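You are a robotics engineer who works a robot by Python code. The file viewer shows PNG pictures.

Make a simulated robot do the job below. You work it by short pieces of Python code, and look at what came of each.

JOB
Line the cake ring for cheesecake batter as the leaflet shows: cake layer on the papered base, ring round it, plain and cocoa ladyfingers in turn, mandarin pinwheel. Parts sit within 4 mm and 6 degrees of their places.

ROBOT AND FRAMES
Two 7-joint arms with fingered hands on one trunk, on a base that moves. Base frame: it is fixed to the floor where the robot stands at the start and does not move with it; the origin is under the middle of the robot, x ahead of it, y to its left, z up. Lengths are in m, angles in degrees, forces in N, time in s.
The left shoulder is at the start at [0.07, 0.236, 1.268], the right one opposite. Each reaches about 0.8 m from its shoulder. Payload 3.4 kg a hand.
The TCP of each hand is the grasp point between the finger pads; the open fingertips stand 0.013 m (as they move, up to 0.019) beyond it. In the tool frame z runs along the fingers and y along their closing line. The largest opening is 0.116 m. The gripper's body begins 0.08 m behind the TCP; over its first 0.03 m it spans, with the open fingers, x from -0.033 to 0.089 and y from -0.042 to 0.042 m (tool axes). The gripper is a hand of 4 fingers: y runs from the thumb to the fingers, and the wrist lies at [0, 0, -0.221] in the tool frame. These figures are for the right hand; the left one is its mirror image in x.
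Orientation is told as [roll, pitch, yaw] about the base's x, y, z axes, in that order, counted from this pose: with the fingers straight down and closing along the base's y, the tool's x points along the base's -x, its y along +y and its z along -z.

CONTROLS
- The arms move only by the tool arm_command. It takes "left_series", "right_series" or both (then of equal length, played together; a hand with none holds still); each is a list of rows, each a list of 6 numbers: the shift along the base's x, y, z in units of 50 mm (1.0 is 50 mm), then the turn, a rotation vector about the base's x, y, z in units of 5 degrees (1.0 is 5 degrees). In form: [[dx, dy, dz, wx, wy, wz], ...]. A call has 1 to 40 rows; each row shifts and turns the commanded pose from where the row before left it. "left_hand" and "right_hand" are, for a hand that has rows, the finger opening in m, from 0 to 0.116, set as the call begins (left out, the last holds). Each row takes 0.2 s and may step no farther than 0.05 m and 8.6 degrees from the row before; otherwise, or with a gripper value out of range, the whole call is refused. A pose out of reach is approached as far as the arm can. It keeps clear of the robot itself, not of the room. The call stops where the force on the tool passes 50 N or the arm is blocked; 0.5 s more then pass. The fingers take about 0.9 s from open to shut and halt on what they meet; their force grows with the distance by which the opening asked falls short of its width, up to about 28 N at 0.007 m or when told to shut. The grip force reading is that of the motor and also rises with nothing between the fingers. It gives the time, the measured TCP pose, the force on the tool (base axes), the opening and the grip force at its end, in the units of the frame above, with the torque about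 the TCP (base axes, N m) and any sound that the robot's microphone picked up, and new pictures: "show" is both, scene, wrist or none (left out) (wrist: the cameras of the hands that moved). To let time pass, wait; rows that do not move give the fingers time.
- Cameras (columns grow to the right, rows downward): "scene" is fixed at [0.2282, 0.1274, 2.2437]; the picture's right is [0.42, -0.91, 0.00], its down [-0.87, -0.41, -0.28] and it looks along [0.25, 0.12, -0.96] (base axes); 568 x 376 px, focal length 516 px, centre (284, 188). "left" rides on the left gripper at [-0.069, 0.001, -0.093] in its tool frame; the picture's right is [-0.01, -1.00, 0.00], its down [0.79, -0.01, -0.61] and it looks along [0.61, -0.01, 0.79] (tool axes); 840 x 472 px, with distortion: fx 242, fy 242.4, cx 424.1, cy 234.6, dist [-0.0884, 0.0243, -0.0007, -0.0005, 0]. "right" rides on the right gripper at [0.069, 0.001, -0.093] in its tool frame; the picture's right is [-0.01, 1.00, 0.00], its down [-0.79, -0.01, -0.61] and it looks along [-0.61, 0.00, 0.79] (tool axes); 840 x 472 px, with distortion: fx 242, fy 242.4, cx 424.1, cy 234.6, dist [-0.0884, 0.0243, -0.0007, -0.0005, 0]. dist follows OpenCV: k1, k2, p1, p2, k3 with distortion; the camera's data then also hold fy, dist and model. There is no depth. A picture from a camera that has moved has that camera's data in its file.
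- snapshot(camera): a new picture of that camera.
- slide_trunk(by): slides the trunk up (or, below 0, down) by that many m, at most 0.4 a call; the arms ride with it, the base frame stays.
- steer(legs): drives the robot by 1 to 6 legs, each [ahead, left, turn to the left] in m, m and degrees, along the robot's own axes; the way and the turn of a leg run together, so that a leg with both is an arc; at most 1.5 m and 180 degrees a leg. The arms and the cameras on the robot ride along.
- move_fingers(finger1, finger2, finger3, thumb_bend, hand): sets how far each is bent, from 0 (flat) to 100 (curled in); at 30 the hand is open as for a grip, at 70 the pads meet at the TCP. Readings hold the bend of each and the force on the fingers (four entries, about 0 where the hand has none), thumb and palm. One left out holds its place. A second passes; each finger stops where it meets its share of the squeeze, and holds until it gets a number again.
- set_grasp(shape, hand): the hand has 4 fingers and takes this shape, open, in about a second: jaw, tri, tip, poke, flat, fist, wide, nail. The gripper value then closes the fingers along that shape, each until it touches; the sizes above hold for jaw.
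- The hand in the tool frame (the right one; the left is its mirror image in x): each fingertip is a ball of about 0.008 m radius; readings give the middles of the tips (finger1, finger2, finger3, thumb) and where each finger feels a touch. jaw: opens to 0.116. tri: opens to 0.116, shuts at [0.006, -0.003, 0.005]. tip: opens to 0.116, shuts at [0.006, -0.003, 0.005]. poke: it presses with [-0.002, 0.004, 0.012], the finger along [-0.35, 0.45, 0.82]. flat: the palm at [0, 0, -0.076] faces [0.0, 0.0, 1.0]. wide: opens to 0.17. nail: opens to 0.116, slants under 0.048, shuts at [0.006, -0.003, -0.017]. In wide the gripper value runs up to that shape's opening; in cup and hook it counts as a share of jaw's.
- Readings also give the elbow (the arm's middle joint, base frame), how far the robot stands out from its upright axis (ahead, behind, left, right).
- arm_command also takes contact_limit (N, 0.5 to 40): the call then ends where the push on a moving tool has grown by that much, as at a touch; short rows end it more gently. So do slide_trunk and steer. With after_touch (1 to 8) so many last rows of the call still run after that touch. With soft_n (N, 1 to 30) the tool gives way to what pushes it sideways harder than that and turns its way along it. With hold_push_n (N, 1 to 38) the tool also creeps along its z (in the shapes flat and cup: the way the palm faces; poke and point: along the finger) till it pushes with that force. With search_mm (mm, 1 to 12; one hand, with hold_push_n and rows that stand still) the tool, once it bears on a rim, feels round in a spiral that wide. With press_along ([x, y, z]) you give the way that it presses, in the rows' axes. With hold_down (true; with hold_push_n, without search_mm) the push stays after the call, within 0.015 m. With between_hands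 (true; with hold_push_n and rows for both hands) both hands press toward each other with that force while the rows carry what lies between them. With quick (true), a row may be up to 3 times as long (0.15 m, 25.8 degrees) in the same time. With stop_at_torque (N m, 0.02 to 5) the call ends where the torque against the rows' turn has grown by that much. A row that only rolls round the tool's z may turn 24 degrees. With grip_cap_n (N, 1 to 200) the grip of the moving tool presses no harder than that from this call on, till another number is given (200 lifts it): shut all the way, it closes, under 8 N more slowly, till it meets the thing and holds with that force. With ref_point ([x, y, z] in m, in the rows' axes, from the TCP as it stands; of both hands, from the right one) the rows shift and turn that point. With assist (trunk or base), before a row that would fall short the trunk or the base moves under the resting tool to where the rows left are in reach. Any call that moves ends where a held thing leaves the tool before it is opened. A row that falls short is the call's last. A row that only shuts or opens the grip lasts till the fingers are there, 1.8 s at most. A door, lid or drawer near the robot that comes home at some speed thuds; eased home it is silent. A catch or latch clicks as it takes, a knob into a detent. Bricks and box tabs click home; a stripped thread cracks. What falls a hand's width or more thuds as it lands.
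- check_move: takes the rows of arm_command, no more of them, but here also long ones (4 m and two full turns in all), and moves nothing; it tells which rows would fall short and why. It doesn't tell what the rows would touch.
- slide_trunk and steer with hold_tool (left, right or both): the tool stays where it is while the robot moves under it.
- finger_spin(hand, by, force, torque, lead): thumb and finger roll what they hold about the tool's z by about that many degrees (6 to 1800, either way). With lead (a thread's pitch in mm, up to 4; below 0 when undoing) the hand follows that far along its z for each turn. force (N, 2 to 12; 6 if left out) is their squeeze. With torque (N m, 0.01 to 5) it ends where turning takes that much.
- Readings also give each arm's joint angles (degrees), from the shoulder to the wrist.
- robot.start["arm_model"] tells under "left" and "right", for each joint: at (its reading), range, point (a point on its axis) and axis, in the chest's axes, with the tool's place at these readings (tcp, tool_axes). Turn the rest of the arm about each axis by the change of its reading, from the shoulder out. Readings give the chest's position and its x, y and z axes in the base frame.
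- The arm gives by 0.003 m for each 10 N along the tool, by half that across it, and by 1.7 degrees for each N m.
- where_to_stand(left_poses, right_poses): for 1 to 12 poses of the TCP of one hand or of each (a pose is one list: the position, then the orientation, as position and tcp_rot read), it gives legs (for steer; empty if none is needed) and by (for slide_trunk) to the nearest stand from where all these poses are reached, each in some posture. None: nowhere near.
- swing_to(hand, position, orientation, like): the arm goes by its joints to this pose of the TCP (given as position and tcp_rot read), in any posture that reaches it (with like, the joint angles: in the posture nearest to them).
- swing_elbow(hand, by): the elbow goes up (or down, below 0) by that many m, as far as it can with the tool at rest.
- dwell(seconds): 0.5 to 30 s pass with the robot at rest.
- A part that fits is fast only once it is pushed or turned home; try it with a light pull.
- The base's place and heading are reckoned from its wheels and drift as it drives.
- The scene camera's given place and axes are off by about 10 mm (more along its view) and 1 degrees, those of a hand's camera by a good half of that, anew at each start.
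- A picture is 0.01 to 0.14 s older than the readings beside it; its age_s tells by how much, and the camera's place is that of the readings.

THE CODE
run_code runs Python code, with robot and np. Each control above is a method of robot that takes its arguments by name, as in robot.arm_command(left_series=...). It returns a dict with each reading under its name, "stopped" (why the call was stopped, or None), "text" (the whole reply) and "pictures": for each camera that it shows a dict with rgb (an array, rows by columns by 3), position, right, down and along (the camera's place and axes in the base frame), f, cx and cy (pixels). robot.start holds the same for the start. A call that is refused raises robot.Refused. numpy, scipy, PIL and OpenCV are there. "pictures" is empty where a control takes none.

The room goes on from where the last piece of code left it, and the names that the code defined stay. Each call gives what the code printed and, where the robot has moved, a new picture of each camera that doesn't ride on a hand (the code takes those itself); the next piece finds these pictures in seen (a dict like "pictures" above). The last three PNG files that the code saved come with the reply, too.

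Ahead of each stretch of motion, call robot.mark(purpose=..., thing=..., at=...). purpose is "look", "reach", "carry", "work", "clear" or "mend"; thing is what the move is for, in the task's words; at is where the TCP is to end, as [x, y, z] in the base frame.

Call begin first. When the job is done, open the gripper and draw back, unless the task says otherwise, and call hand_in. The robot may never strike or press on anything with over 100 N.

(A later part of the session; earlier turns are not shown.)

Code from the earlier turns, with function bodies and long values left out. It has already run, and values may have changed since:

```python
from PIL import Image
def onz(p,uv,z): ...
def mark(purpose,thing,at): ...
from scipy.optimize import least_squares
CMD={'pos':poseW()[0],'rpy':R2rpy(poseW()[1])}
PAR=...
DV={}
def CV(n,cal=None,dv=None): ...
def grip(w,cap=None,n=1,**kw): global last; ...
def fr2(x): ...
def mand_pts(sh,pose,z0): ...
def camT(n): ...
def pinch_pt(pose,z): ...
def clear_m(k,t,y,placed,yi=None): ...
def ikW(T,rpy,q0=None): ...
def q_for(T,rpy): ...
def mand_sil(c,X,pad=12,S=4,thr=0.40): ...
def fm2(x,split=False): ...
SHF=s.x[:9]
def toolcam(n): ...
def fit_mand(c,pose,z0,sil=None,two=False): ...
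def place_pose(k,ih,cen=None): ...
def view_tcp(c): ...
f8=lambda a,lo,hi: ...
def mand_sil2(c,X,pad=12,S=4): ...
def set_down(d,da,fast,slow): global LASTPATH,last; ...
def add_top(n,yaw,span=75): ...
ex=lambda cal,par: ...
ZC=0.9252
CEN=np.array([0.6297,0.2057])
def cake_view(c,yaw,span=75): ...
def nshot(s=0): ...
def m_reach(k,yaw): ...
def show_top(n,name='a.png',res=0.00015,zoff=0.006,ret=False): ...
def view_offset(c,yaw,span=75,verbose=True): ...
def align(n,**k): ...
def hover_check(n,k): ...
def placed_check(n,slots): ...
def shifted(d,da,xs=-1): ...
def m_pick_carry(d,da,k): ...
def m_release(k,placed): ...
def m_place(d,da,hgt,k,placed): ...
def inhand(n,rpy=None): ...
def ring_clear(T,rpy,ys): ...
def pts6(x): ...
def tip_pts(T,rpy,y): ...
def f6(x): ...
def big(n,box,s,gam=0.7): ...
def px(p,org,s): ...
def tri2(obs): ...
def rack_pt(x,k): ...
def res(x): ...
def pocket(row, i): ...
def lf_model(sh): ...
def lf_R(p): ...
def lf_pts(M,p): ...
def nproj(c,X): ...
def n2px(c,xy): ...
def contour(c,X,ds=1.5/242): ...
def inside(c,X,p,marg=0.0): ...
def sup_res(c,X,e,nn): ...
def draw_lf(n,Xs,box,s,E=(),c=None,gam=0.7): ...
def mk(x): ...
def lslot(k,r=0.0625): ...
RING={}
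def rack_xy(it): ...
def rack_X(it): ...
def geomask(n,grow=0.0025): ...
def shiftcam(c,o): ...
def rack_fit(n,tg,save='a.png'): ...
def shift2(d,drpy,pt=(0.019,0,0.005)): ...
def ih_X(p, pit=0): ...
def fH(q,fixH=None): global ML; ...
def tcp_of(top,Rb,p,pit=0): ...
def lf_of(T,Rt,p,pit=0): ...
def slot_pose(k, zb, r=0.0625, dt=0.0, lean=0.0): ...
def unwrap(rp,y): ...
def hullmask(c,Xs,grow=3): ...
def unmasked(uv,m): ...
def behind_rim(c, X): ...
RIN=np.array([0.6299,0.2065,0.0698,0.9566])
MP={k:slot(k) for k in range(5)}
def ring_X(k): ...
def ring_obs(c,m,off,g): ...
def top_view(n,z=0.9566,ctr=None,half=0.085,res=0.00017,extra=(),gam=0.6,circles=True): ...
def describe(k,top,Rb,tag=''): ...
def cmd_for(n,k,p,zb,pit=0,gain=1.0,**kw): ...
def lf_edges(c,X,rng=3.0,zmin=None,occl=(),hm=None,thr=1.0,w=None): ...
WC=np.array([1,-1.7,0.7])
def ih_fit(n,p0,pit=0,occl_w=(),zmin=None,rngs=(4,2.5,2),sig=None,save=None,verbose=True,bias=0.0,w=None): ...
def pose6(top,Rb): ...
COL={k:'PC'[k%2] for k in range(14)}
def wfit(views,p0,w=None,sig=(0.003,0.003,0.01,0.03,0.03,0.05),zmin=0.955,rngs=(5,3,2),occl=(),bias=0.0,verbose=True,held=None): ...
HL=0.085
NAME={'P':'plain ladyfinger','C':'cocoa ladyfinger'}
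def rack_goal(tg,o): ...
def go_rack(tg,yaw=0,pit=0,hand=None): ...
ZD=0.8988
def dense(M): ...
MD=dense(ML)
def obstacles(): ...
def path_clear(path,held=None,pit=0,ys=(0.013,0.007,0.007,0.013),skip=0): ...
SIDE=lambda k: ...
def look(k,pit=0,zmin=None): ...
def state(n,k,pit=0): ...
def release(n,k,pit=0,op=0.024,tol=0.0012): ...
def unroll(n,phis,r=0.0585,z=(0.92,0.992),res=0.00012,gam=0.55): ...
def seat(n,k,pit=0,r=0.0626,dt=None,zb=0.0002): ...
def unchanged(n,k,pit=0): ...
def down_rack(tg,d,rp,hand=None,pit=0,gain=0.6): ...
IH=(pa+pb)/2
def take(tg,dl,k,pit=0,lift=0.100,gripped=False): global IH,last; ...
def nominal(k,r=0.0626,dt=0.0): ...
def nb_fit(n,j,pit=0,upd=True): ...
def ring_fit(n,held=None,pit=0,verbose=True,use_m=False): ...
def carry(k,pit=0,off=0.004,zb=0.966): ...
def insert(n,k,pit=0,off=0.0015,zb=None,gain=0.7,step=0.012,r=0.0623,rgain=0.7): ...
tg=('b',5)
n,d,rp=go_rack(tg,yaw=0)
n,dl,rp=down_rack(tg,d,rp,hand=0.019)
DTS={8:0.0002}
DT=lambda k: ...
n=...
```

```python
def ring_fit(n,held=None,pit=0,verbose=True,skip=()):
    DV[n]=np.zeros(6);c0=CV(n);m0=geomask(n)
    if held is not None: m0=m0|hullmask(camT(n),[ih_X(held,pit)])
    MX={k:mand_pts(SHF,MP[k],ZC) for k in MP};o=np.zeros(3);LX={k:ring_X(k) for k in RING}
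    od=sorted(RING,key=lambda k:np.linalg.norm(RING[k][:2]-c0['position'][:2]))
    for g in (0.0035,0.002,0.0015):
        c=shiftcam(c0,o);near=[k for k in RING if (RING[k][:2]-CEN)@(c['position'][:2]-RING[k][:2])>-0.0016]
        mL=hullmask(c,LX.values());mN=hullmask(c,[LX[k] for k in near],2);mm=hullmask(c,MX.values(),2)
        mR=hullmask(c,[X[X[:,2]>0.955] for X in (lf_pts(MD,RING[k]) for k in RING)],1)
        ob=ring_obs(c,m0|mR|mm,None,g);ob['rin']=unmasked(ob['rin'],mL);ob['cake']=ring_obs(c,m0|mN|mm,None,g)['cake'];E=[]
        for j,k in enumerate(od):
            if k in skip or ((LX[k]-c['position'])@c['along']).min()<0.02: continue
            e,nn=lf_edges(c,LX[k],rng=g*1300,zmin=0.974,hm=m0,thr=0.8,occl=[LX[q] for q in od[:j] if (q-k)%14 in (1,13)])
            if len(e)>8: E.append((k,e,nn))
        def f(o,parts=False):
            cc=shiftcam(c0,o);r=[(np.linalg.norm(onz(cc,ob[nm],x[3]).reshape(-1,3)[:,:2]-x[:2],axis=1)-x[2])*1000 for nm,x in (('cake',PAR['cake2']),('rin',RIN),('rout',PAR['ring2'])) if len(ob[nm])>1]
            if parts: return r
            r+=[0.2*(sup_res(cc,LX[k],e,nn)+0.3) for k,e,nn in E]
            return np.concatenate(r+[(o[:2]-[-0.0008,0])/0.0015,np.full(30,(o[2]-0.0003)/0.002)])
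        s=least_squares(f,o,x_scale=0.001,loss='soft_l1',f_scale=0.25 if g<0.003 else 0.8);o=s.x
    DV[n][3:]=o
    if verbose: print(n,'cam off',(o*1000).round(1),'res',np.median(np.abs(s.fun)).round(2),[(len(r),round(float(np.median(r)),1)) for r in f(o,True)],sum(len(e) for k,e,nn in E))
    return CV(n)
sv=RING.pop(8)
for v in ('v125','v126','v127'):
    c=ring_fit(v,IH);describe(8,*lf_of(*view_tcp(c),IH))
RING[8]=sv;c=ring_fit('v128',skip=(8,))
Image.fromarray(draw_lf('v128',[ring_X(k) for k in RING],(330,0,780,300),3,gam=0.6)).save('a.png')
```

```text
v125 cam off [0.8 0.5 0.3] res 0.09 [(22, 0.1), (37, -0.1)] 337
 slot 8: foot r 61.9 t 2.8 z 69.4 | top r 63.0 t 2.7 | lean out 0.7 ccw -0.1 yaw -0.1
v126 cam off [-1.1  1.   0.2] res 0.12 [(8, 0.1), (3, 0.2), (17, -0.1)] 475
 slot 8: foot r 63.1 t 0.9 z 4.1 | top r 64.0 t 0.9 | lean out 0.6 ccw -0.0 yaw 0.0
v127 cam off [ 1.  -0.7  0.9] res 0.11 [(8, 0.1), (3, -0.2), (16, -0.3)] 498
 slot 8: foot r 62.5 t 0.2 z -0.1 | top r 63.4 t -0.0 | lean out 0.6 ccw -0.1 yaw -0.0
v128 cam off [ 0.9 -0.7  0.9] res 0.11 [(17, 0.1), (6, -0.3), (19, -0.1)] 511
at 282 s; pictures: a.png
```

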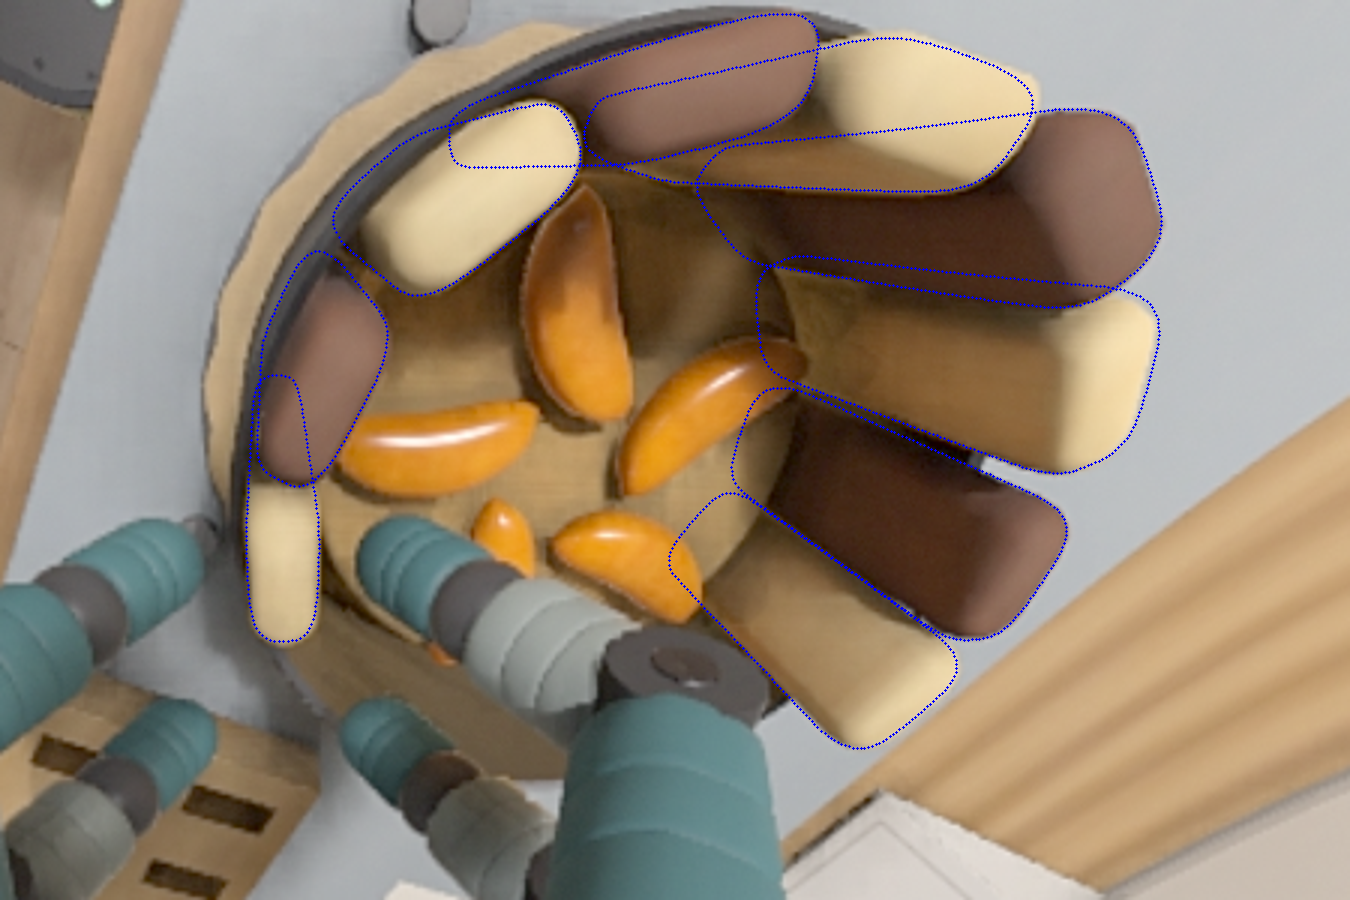

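```python
def release(n,k,pit=0,op=0.024,tol=0.0012):
    top,Rb,s=state(n,k,pit)
    if abs(s[1]-DT(k))>tol or abs(s[0]-0.0624)>0.0016 or s[2]>0.002: print('NOT RELEASED',s);return n
    mark('clear',NAME[COL[k]],CMD['pos']+[0,0,0.04]);grip(op,n=1)
    p0=pose6(np.r_[top[:2],ZD+HL],Rb);RING[k]=p0
    n=nshot();ring_fit(n,skip=(k,));nb=[ring_X(j) for j in RING if (j-k)%14 in ((1,2) if k<=3 else (12,13))]
    p,ni=wfit([n],p0,w=WC if COL[k]=='C' else None,zmin=0.962,rngs=(5,3,2),sig=(0.003,0.003,0.0001,0.008,0.005,0.02),occl=nb,bias=0.0 if COL[k]=='C' else 0.4);describe(k,p[:3],lf_R(p),'stands')
    if ni>20: RING[k]=p
    box=(320,40,520,240) if pit==0 else (320,60,520,300)
    Image.fromarray(np.hstack([draw_lf(n,[ring_X(k)]+nb,box,4,gam=0.6),np.array(big(n,box,4,0.6))])).save('c.png');return n
tg=('f',5);n,d,rp=go_rack(tg,yaw=0)
n,dl,rp=down_rack(tg,d,rp,hand=0.019)
n=take(tg,dl,9)
n=carry(9);nb_fit(n,8)
```

```text
rows 10 err mm [-0.9 -0.6  2.1]
t 284.5 stop None | pos [ 0.5784 -0.0984  1.0062] rpy [ 0.2 -0.1 -0.1] F [-0.4 -1.2  0. ] T [ 0.03  0.   -0.02] gap 0.0238 gf 0.1 [0.0, 0.1, 0.0, 0.0, 0.1, 0.0] q [ 68. 104. -68. 108.  96. -89. -85.]
v129 cam off [-1.1  0.6  0.6] res 0.21 [(('f', 5), 68), (('f', 6), 19), (('f', 7), 73), (('b', 6), 18)] target off [-0. -0.] | to go mm [  1.    0.2 -30.2] rpy [ 0.3 -0.  -0.2]
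rows 4 err mm [-1.   0.3  0.5]
t 285.7 stop None | pos [ 0.5789 -0.0977  0.9748] rpy [-0.1  0.  -0.1] F [-0.3 -0.2  0.2] T [ 0.02 -0.02 -0.03] gap 0.0188 gf 0.0 [0.0, 0.0, 0.1, 0.0, 0.0, 0.1] q [ 66. 104. -71. 109.  94. -83. -84.]
v130 cam off [-1.  -0.2  1.7] res 0.25 [(('f', 5), 64), (('f', 6), 15), (('f', 7), 80)] target off [-0.1  0. ] | to go mm [ 0.8 -0.3  1.5] rpy [-0.3  0.  -0.2]
biscuit from pinch (along, across, up) mm [ 0.8 -0.3  1.5]
t 287.0 stop None | pos [ 0.5793 -0.0974  0.9748] rpy [-0.1  0.  -0.1] F [ 0.2  0.4 -1.2] T [-0.02 -0.03  0.  ] gap 0.007 gf 2.3 [2.6, 0.0, 0.0, 0.1, 2.5, 0.1] q [ 66. 104. -71. 109.  94. -83. -84.]
    right_touch: [[0.0179, 0.0068, 0.0052], -, -, [0.0186, -0.0066, 0.0044]]
tips [[0.0183, 0.0119, 0.0051], [-0.0189, 0.0073, 0.004], [-0.0191, -0.0069, 0.0039], [0.0179, -0.0133, 0.0044]]
rows 5 err mm [ 1.   0.4 -0.4]
t 288.5 stop None | pos [ 0.5809 -0.0976  1.0739] rpy [-0.1  0.  -0.1] F [-0.3 -0.3 -0.8] T [-0.   -0.01  0.03] gap 0.0062 gf 2.1 [2.6, 0.0, 0.0, 0.0, 2.6, 0.0] q [  78.  102.  -64.  106.   96. -103.  -84.]
    right_touch: [[0.0199, 0.0046, 0.005], -, -, [0.0188, -0.0068, 0.0049]]
[[0.0183, 0.0119, 0.0051], [-0.0189, 0.0073, 0.004], [-0.0191, -0.0069, 0.0039], [0.0179, -0.0133, 0.0044]]
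v131 in hand mm [ 0.1 -0.5 10.5] deg [-0.7 -0.1  0.4] bias 0.49 res 0.23 inl 93 / 96
clear mm: hand-biscuits 54.8 held-biscuits 5.8 held-ring 8.9
rows 8 err mm [-0.1  1.   0.3]
t 290.7 stop None | pos [0.6079 0.1432 1.0458] rpy [  1.5   0.1 -39. ] F [ 0.6 -0.4 -0.2] T [ 0.03  0.01 -0.01] gap 0.006 gf 1.8 [2.6, 0.0, 0.0, 0.0, 2.7, 0.1] q [  74.   74.  -60.  128.   95. -102.    3.]
    right_touch: [[0.0188, 0.0055, 0.0047], -, -, [0.0193, -0.0069, 0.0053]]
v132 cam off [0.7 0.9 0.3] res 0.07 [(17, 0.1), (22, -0.2)] 377
v132 in hand mm [ 0.  -0.1 10.5] deg [-1.4 -0.1  0. ] bias 0.02 res 0.25 inl 74 / 89
held slot 9: foot r 60.6 t 3.7 z 67.9 | top r 61.7 t 3.7 | lean out 0.8 ccw -0.0 yaw -0.2
neighbour (41 pts) slot 8: foot r 62.5 t -0.0 z -0.0 | top r 63.5 t -0.2 | lean out 0.6 ccw -0.1 yaw -0.1
at 291 s; pictures: scene, a.png, b.png
```

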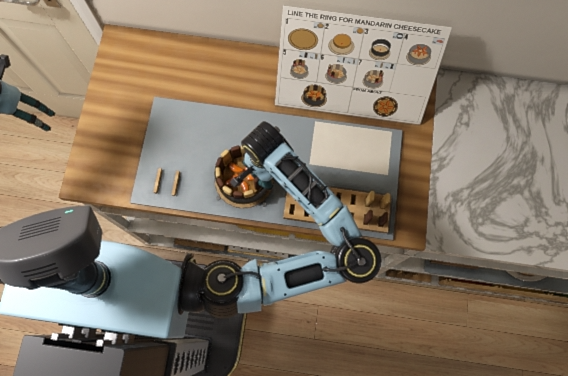

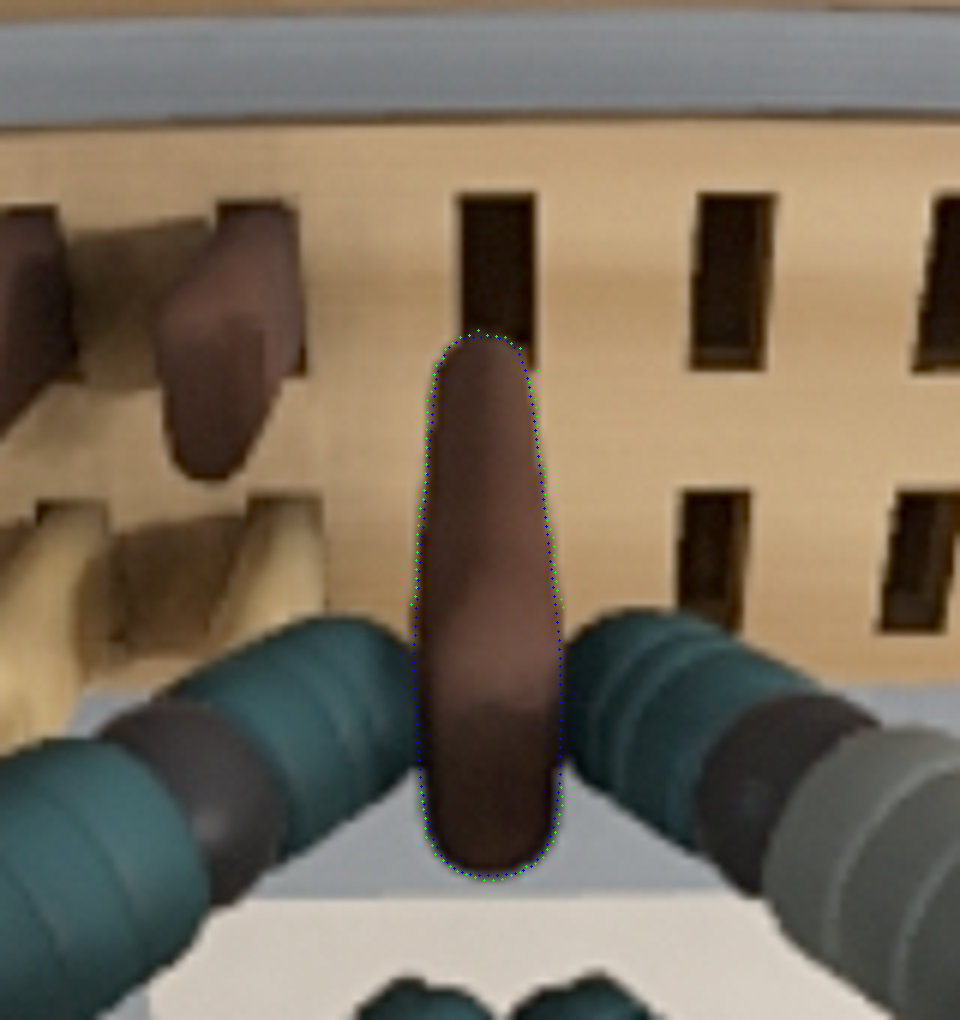

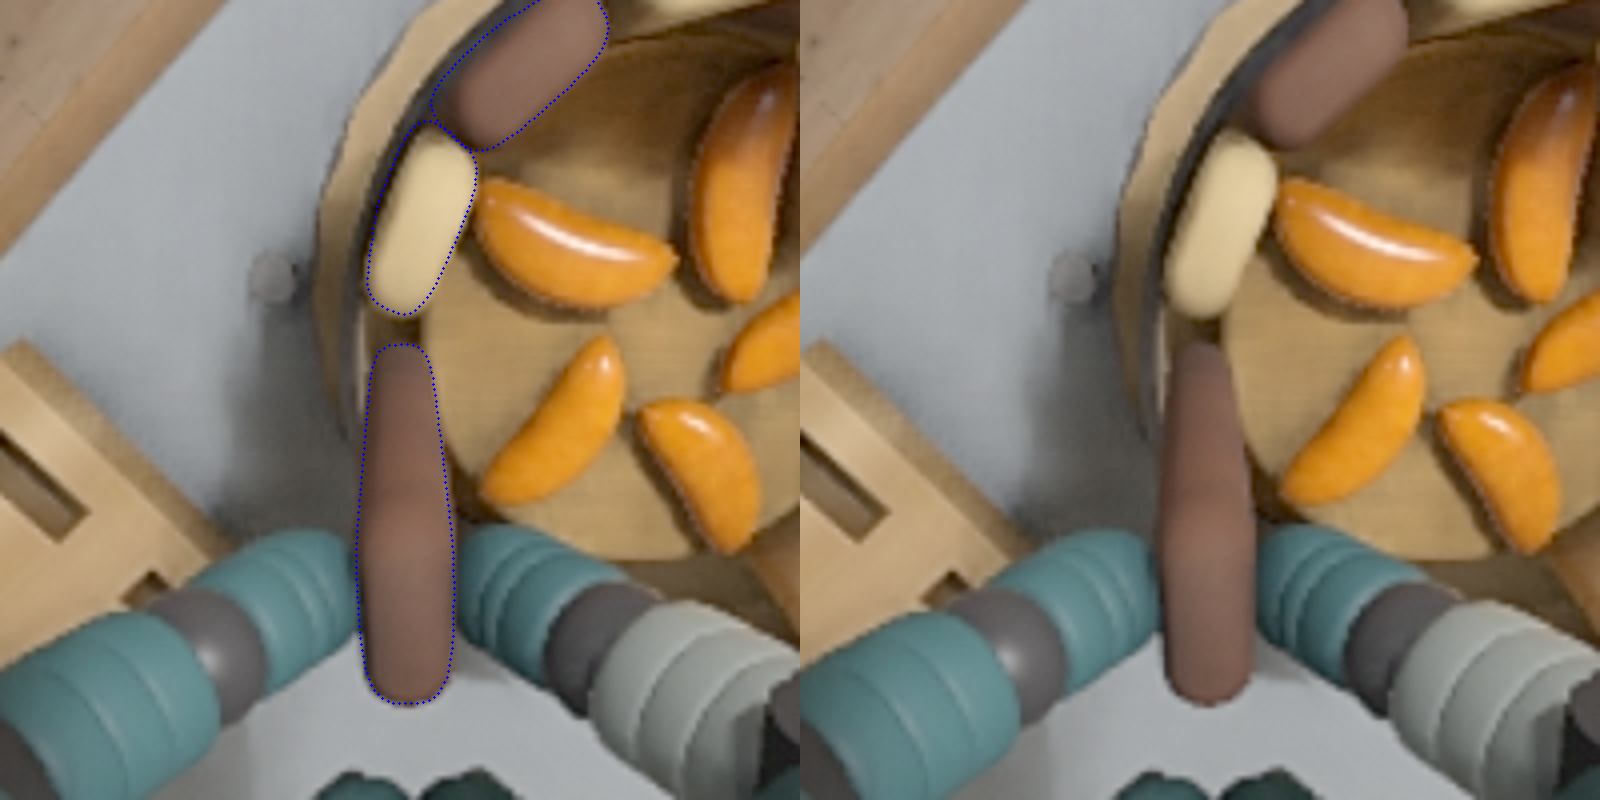

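```python
LEAN=0.6;IH[3]=np.radians(-0.9);IH[1]=-0.0004
n=insert(n,9,r=0.0620)
if unchanged(n,9):
    n=seat(n,9,r=0.0620);n=release(n,9)
```

```text
shift mm [ -2.4   1.  -63.9] [0.  0.  0.1]
rows 7 err mm [-0.2  0.5  1.6]
t 292.4 stop None | pos [0.6055 0.1438 0.9831] rpy [  1.6   0.  -39. ] F [-0.3 -0.6 -0.2] T [0.03 0.01 0.  ] gap 0.006 gf 2.1 [2.5, 0.0, 0.0, 0.0, 2.5, 0.1] q [ 66.  76. -65. 130.  86. -93.   2.]
    right_touch: [[0.0194, 0.0047, 0.0048], -, -, [0.0181, -0.0062, 0.0052]]
v133 cam off [-0.3  0.4 -0.1] res 0.14 [(3, -0.0), (5, 0.1), (16, -0.2)] 494
v133 in hand mm [ 0.2 -0.2 10.5] deg [-0.7 -0.1 -1.4] bias 0.0 res 0.39 inl 29 / 40
held slot 9: foot r 61.4 t 0.6 z 5.7 | top r 62.4 t 0.4 | lean out 0.7 ccw -0.1 yaw -0.0
in-hand change mm [0.3 0.2]
shift mm [-1.1  0.  -5.1]
rows 3 err mm [0.8 1.8 1.7]
t 293.4 stop None | pos [0.6054 0.145  0.9781] rpy [  1.5   0.2 -38.9] F [-0.   0.3  0.2] T [ 0.03 -0.04 -0.03] gap 0.006 gf 1.9 [2.6, 0.1, 0.0, 0.1, 2.6, 0.0] q [ 65.  76. -66. 130.  86. -92.   2.]
    right_touch: [[0.0194, 0.0046, 0.005], -, -, [0.0199, -0.0063, 0.0052]]
v134 cam off [ 0.1 -0.1 -0.6] res 0.12 [(6, 0.6), (3, 0.1), (13, -0.1)] 500
v134 in hand mm [ 0.2 -0.4 10.5] deg [-0.5 -0.1 -0.1] bias -0.0 res 0.32 inl 33 / 39
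held slot 9: foot r 62.3 t -0.2 z 0.6 | top r 63.3 t -0.1 | lean out 0.7 ccw 0.1 yaw -0.0
t 294.4 stop None | pos [0.6052 0.145  0.978 ] rpy [  1.6   0.  -39.1] F [-0.4 -0.3  0.5] T [-0.02 -0.    0.04] gap 0.0247 gf 0.1 [0.0, 0.0, 0.0, 0.0, 0.1, 0.1] q [ 65.  76. -66. 130.  86. -92.   2.]
tips [[0.0194, 0.0201, 0.0054], [-0.019, 0.0192, 0.0038], [-0.0196, -0.0186, 0.004], [0.0174, -0.02, 0.0042]]
v135 cam off [ 0.1 -0.1 -0.6] res 0.14 [(17, 0.4), (6, 0.2), (21, -1.0)] 502
top [0.5915 0.157  0.9838] res 0.56 inl 43 / 74
stands slot 9: foot r 60.6 t 0.4 z 0.0 | top r 61.9 t 0.5 | lean out 0.9 ccw 0.1 yaw -0.6
at 294 s; pictures: scene, b.png, c.png
```

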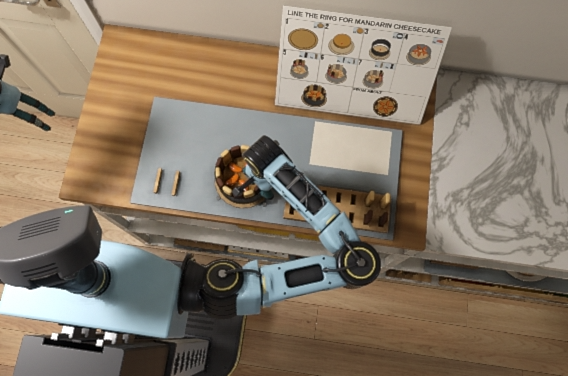

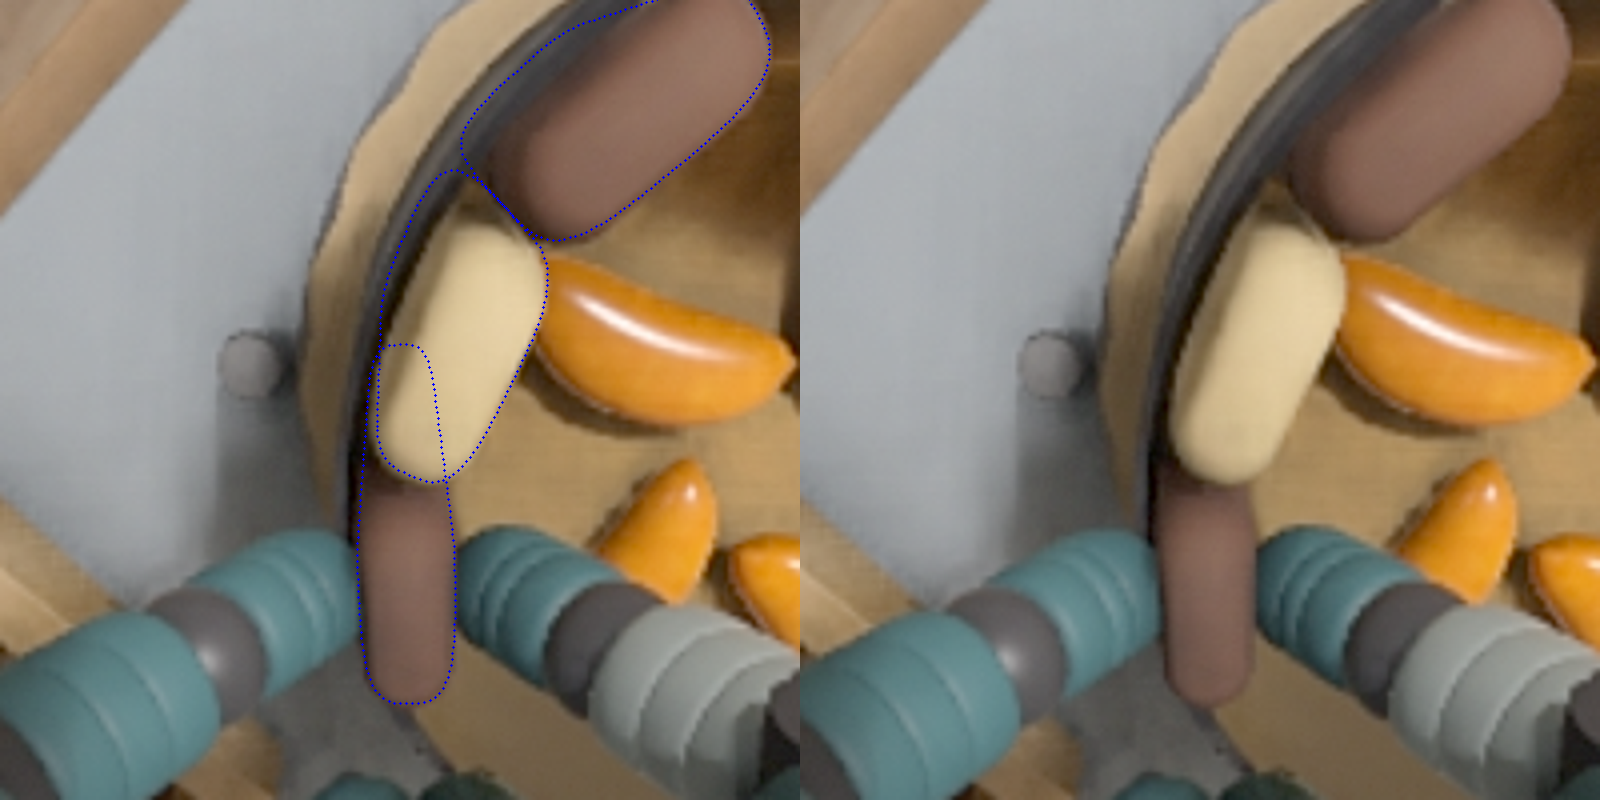

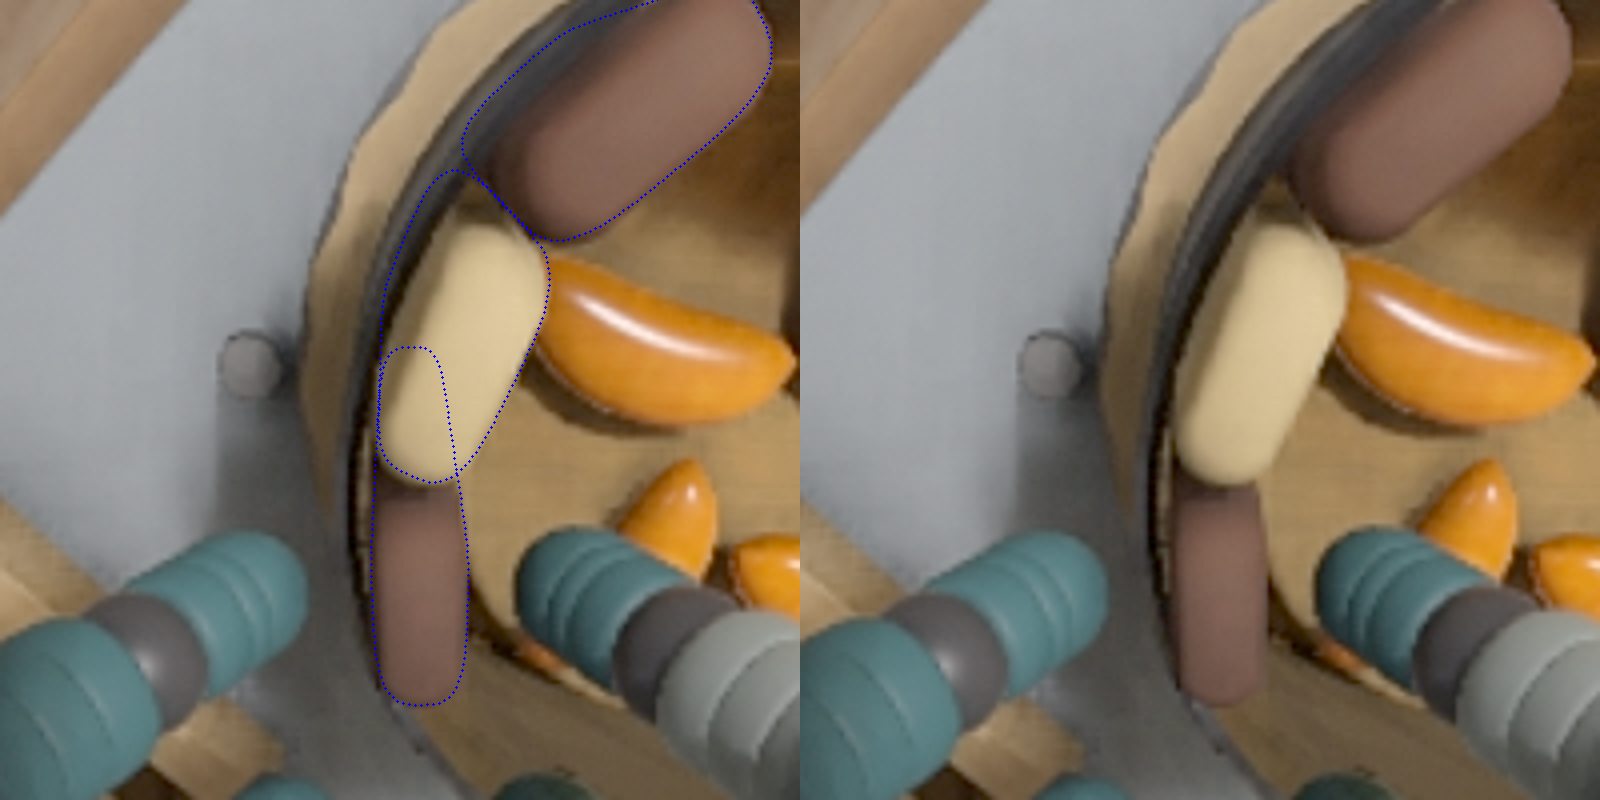

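```python
RING[9]=nominal(9,0.0619,0.0004);LEAN=0.4
tg=('b',6);n,d,rp=go_rack(tg,yaw=0)
n,dl,rp=down_rack(tg,d,rp,hand=0.019)
n=take(tg,dl,10)
n=carry(10);nb_fit(n,9)
```

```text
rows 10 err mm [ 1.4 -0.5  1.7]
t 296.8 stop None | pos [ 0.6306 -0.1385  1.0058] rpy [ 0.4  0.1 -0. ] F [-0.5 -0.6 -0.7] T [-0.02  0.01 -0.01] gap 0.0248 gf 0.1 [0.0, 0.0, 0.0, 0.0, 0.0, 0.0] q [ 63.  92. -60.  90.  91. -93. -92.]
v136 cam off [-0.7 -0.6  1.1] res 0.22 [(('f', 6), 106), (('f', 7), 91), (('b', 6), 76), (('b', 7), 41)] target off [-0.1 -0. ] | to go mm [ -1.5   1.  -28.4] rpy [0.3 0.2 0. ]
rows 4 err mm [0.9 0.6 2.2]
t 298.2 stop None | pos [ 0.6292 -0.1372  0.9783] rpy [ 0.2  0.1 -0.1] F [0.1 0.4 0.4] T [0.03 0.02 0.  ] gap 0.0169 gf 0.1 [0.0, 0.0, 0.0, 0.0, 0.1, 0.0] q [ 60.  93. -62.  91.  92. -88. -91.]
v137 cam off [-1.   0.5 -0. ] res 0.29 [(('f', 6), 143), (('f', 7), 103), (('b', 6), 74), (('b', 7), 33)] target off [-0.2 -0.1] | to go mm [ 0.3 -0.8 -0.6] rpy [ 0.2  0.1 -0.1]
biscuit from pinch (along, across, up) mm [ 0.3 -0.8 -0.6]
t 299.3 stop None | pos [ 0.6293 -0.1371  0.9783] rpy [ 0.2  0.1 -0.1] F [-0.  -0.7  0.1] T [0.04 0.03 0.02] gap 0.0042 gf 1.7 [2.6, 0.0, 0.1, 0.1, 2.6, 0.0] q [ 60.  93. -62.  91.  92. -88. -91.]
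    right_touch: [[0.0182, 0.0065, 0.0053], -, -, [0.0176, -0.0049, 0.005]]
tips [[0.0193, 0.0134, 0.0048], [-0.0183, 0.0076, 0.0037], [-0.0184, -0.0069, 0.0035], [0.0184, -0.0123, 0.0053]]
rows 5 err mm [ 0.1 -2.1  1.5]
t 300.8 stop None | pos [ 0.6284 -0.1398  1.0776] rpy [-0.2  0.  -0.1] F [0.3 0.4 0.9] T [-0.01  0.01 -0.01] gap 0.0043 gf 2.4 [2.6, 0.1, 0.0, 0.1, 2.6, 0.0] q [  68.   90.  -51.   88.   89. -107.  -92.]
    right_touch: [[0.0187, 0.0063, 0.0047], -, -, [0.0177, -0.0048, 0.0043]]
[[0.0193, 0.0134, 0.0048], [-0.0183, 0.0076, 0.0037], [-0.0184, -0.0069, 0.0035], [0.0184, -0.0123, 0.0053]]
v138 in hand mm [-0.   0.9  8.4] deg [-0.9 -0.3 -0.8] bias 0.53 res 0.21 inl 92 / 96
clear mm: hand-biscuits 55.8 held-biscuits 4.1 held-ring 9.0
rows 9 err mm [-0.3  0.9  0.3]
t 303.2 stop None | pos [0.6374 0.1396 1.0478] rpy [  1.2   0.  -11.9] F [0.7 0.1 0.7] T [-0.01 -0.02 -0.01] gap 0.0042 gf 1.6 [2.7, 0.0, 0.0, 0.0, 2.5, 0.0] q [  70.   68.  -55.  121.   93. -107.  -27.]
    right_touch: [[0.0188, 0.0067, 0.0045], -, -, [0.0179, -0.0053, 0.0047]]
v139 cam off [-0.   0.3  0.4] res 0.1 [(8, 0.2), (19, -0.2)] 340
v139 in hand mm [0.  0.9 8.4] deg [-0.8 -0.4 -1.2] bias 0.55 res 0.19 inl 92 / 92
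held slot 10: foot r 60.6 t 2.9 z 68.2 | top r 61.1 t 2.6 | lean out 0.3 ccw -0.2 yaw -0.0
neighbour (36 pts) slot 9: foot r 61.7 t -0.0 z -0.0 | top r 61.7 t -0.0 | lean out -0.0 ccw -0.0 yaw -0.2
at 303 s; pictures: scene, a.png, b.png
```

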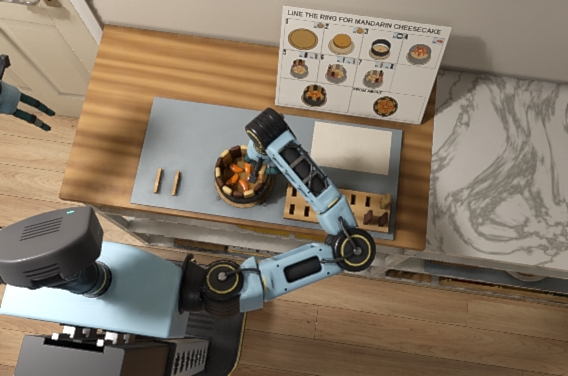

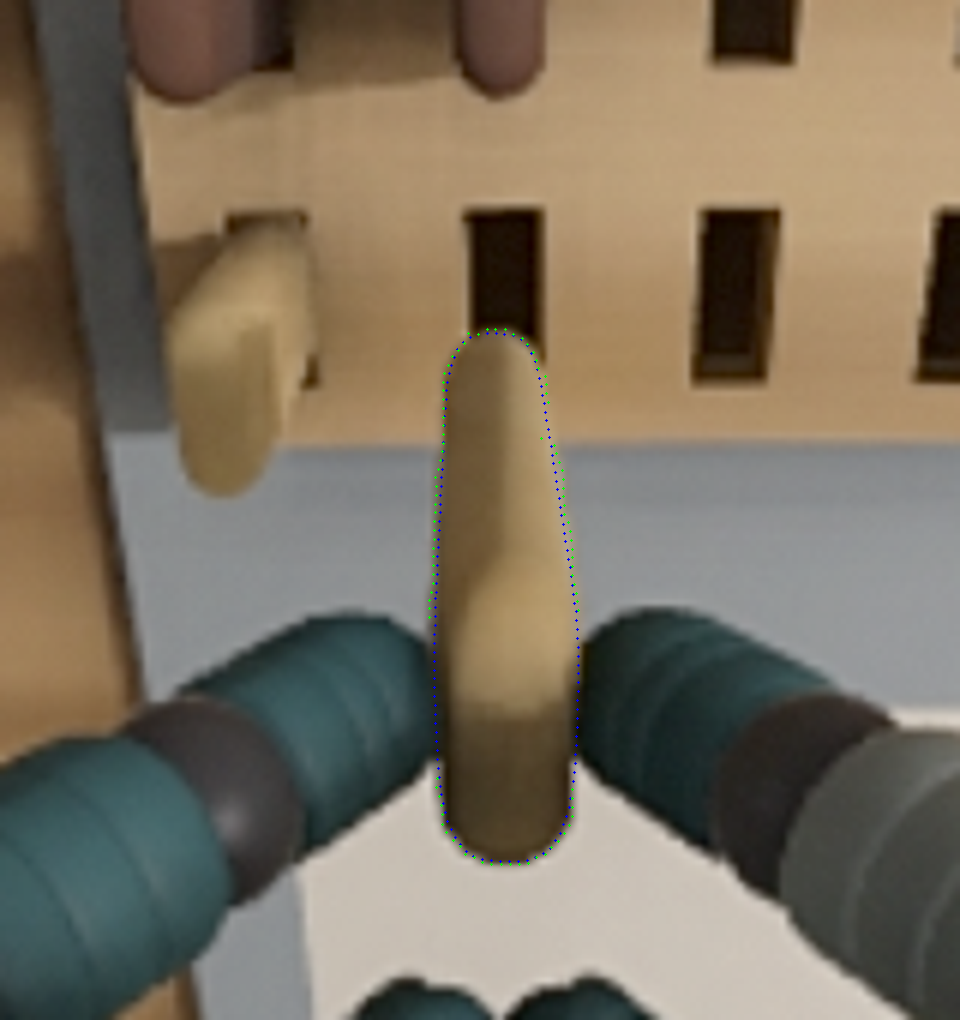

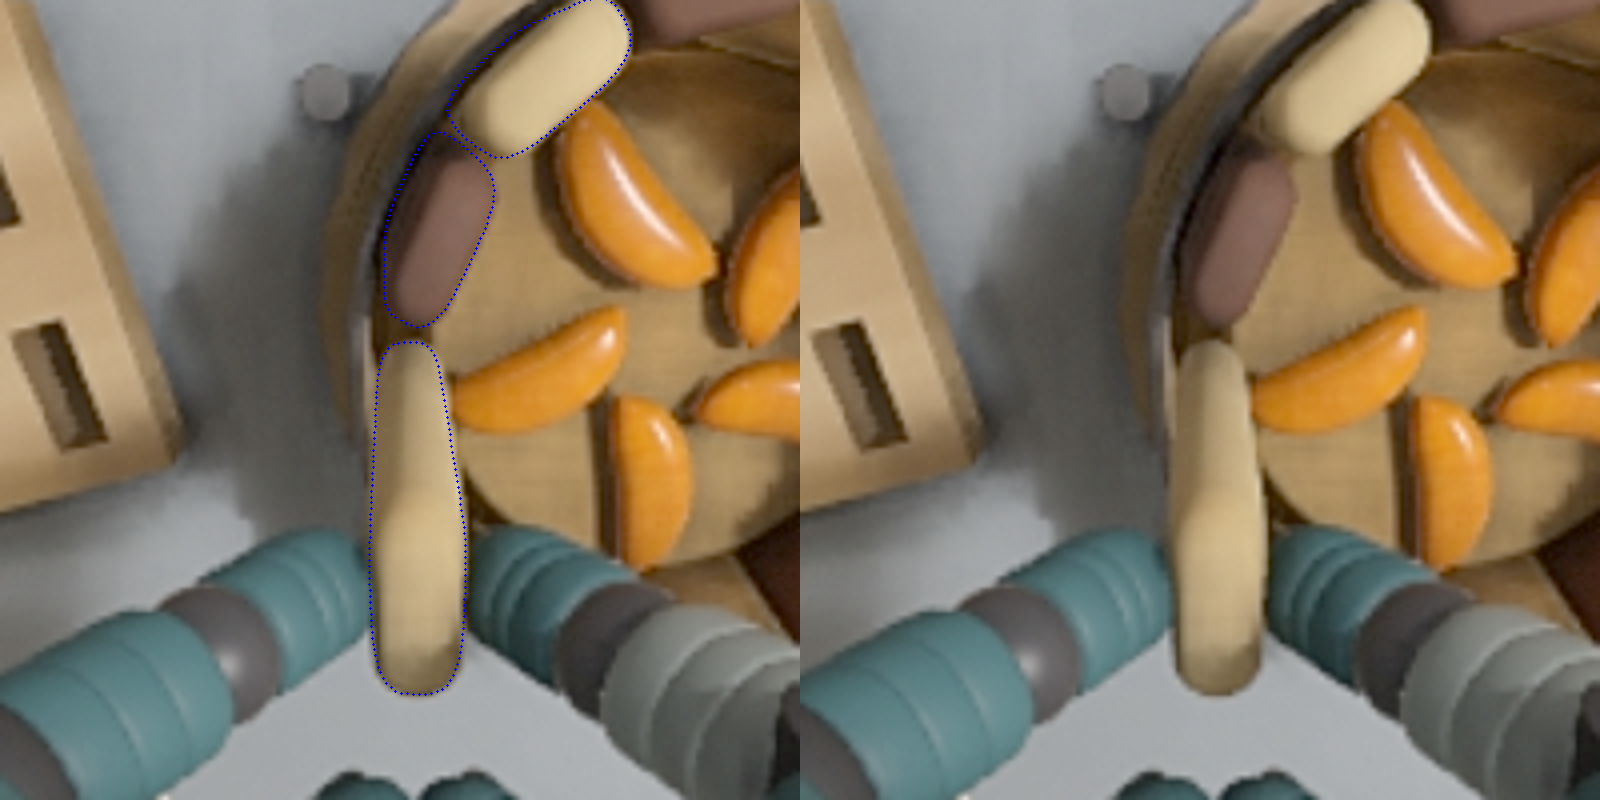

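```python
n=insert(n,10,r=0.0623,gain=0.85)
if unchanged(n,10):
    n=seat(n,10,r=0.0622);n=release(n,10)
```

```text
shift mm [ -2.   -1.1 -64.2] [0.1 0.1 0. ]
rows 7 err mm [-0.1  0.5  2.2]
t 305.0 stop None | pos [0.6354 0.1381 0.9855] rpy [  1.1   0.1 -11.9] F [-0.4 -0.3  0.1] T [0.02 0.03 0.01] gap 0.0042 gf 2.1 [2.7, 0.0, 0.1, 0.1, 2.5, 0.0] q [ 62.  70. -59. 122.  86. -98. -29.]
    right_touch: [[0.0189, 0.0068, 0.0052], -, -, [0.0195, -0.0053, 0.0051]]
v140 cam off [1.2 1.  0.3] res 0.1 [(6, 0.0), (10, -0.5), (12, -0.2)] 521
v140 in hand mm [-0.2  1.5  8.4] deg [-1.4 -0.2  1.4] bias 0.47 res 0.38 inl 41 / 52
held slot 10: foot r 63.1 t 2.1 z 5.5 | top r 63.5 t 2.0 | lean out 0.3 ccw -0.0 yaw 0.1
in-hand change mm [-0.4  0.5]
shift mm [-2.2  1.5 -4.9]
rows 3 err mm [1.2 0.7 1.8]
t 306.1 stop None | pos [0.6346 0.1398 0.9801] rpy [  1.2   0.  -11.9] F [0.4 0.3 0.2] T [0.   0.01 0.03] gap 0.0042 gf 2.3 [2.6, 0.0, 0.1, 0.0, 2.6, 0.0] q [ 62.  71. -59. 123.  85. -97. -28.]
    right_touch: [[0.0191, 0.0071, 0.0051], -, -, [0.0174, -0.0057, 0.0044]]
v141 cam off [-0.5  0.1  0.4] res 0.09 [(4, -0.4), (4, -0.2), (18, -0.3)] 526
v141 in hand mm [0.1 1.2 8.4] deg [-1.6 -0.3 -0.3] bias 0.47 res 0.39 inl 22 / 31
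held slot 10: foot r 61.7 t -0.2 z 0.0 | top r 62.1 t -0.4 | lean out 0.3 ccw -0.2 yaw 0.1
t 307.4 stop None | pos [0.6347 0.1397 0.9798] rpy [  1.2   0.  -11.9] F [0.3 0.4 1.5] T [ 0.03 -0.01 -0.04] gap 0.023 gf 0.1 [0.1, 0.0, 0.0, 0.0, 0.1, 0.0] q [ 62.  71. -59. 123.  85. -97. -28.]
tips [[0.0185, 0.0211, 0.0045], [-0.0185, 0.0202, 0.0058], [-0.0183, -0.0194, 0.0047], [0.018, -0.0196, 0.0051]]
v142 cam off [-0.5  0.1  0.4] res 0.1 [(18, 0.1), (8, -0.1), (30, -0.3)] 533
top [0.6155 0.1457 0.9838] res 0.38 inl 41 / 48
stands slot 10: foot r 61.2 t -0.3 z -0.0 | top r 61.7 t -0.5 | lean out 0.3 ccw -0.2 yaw 1.0
at 307 s; pictures: scene, b.png, c.png
```

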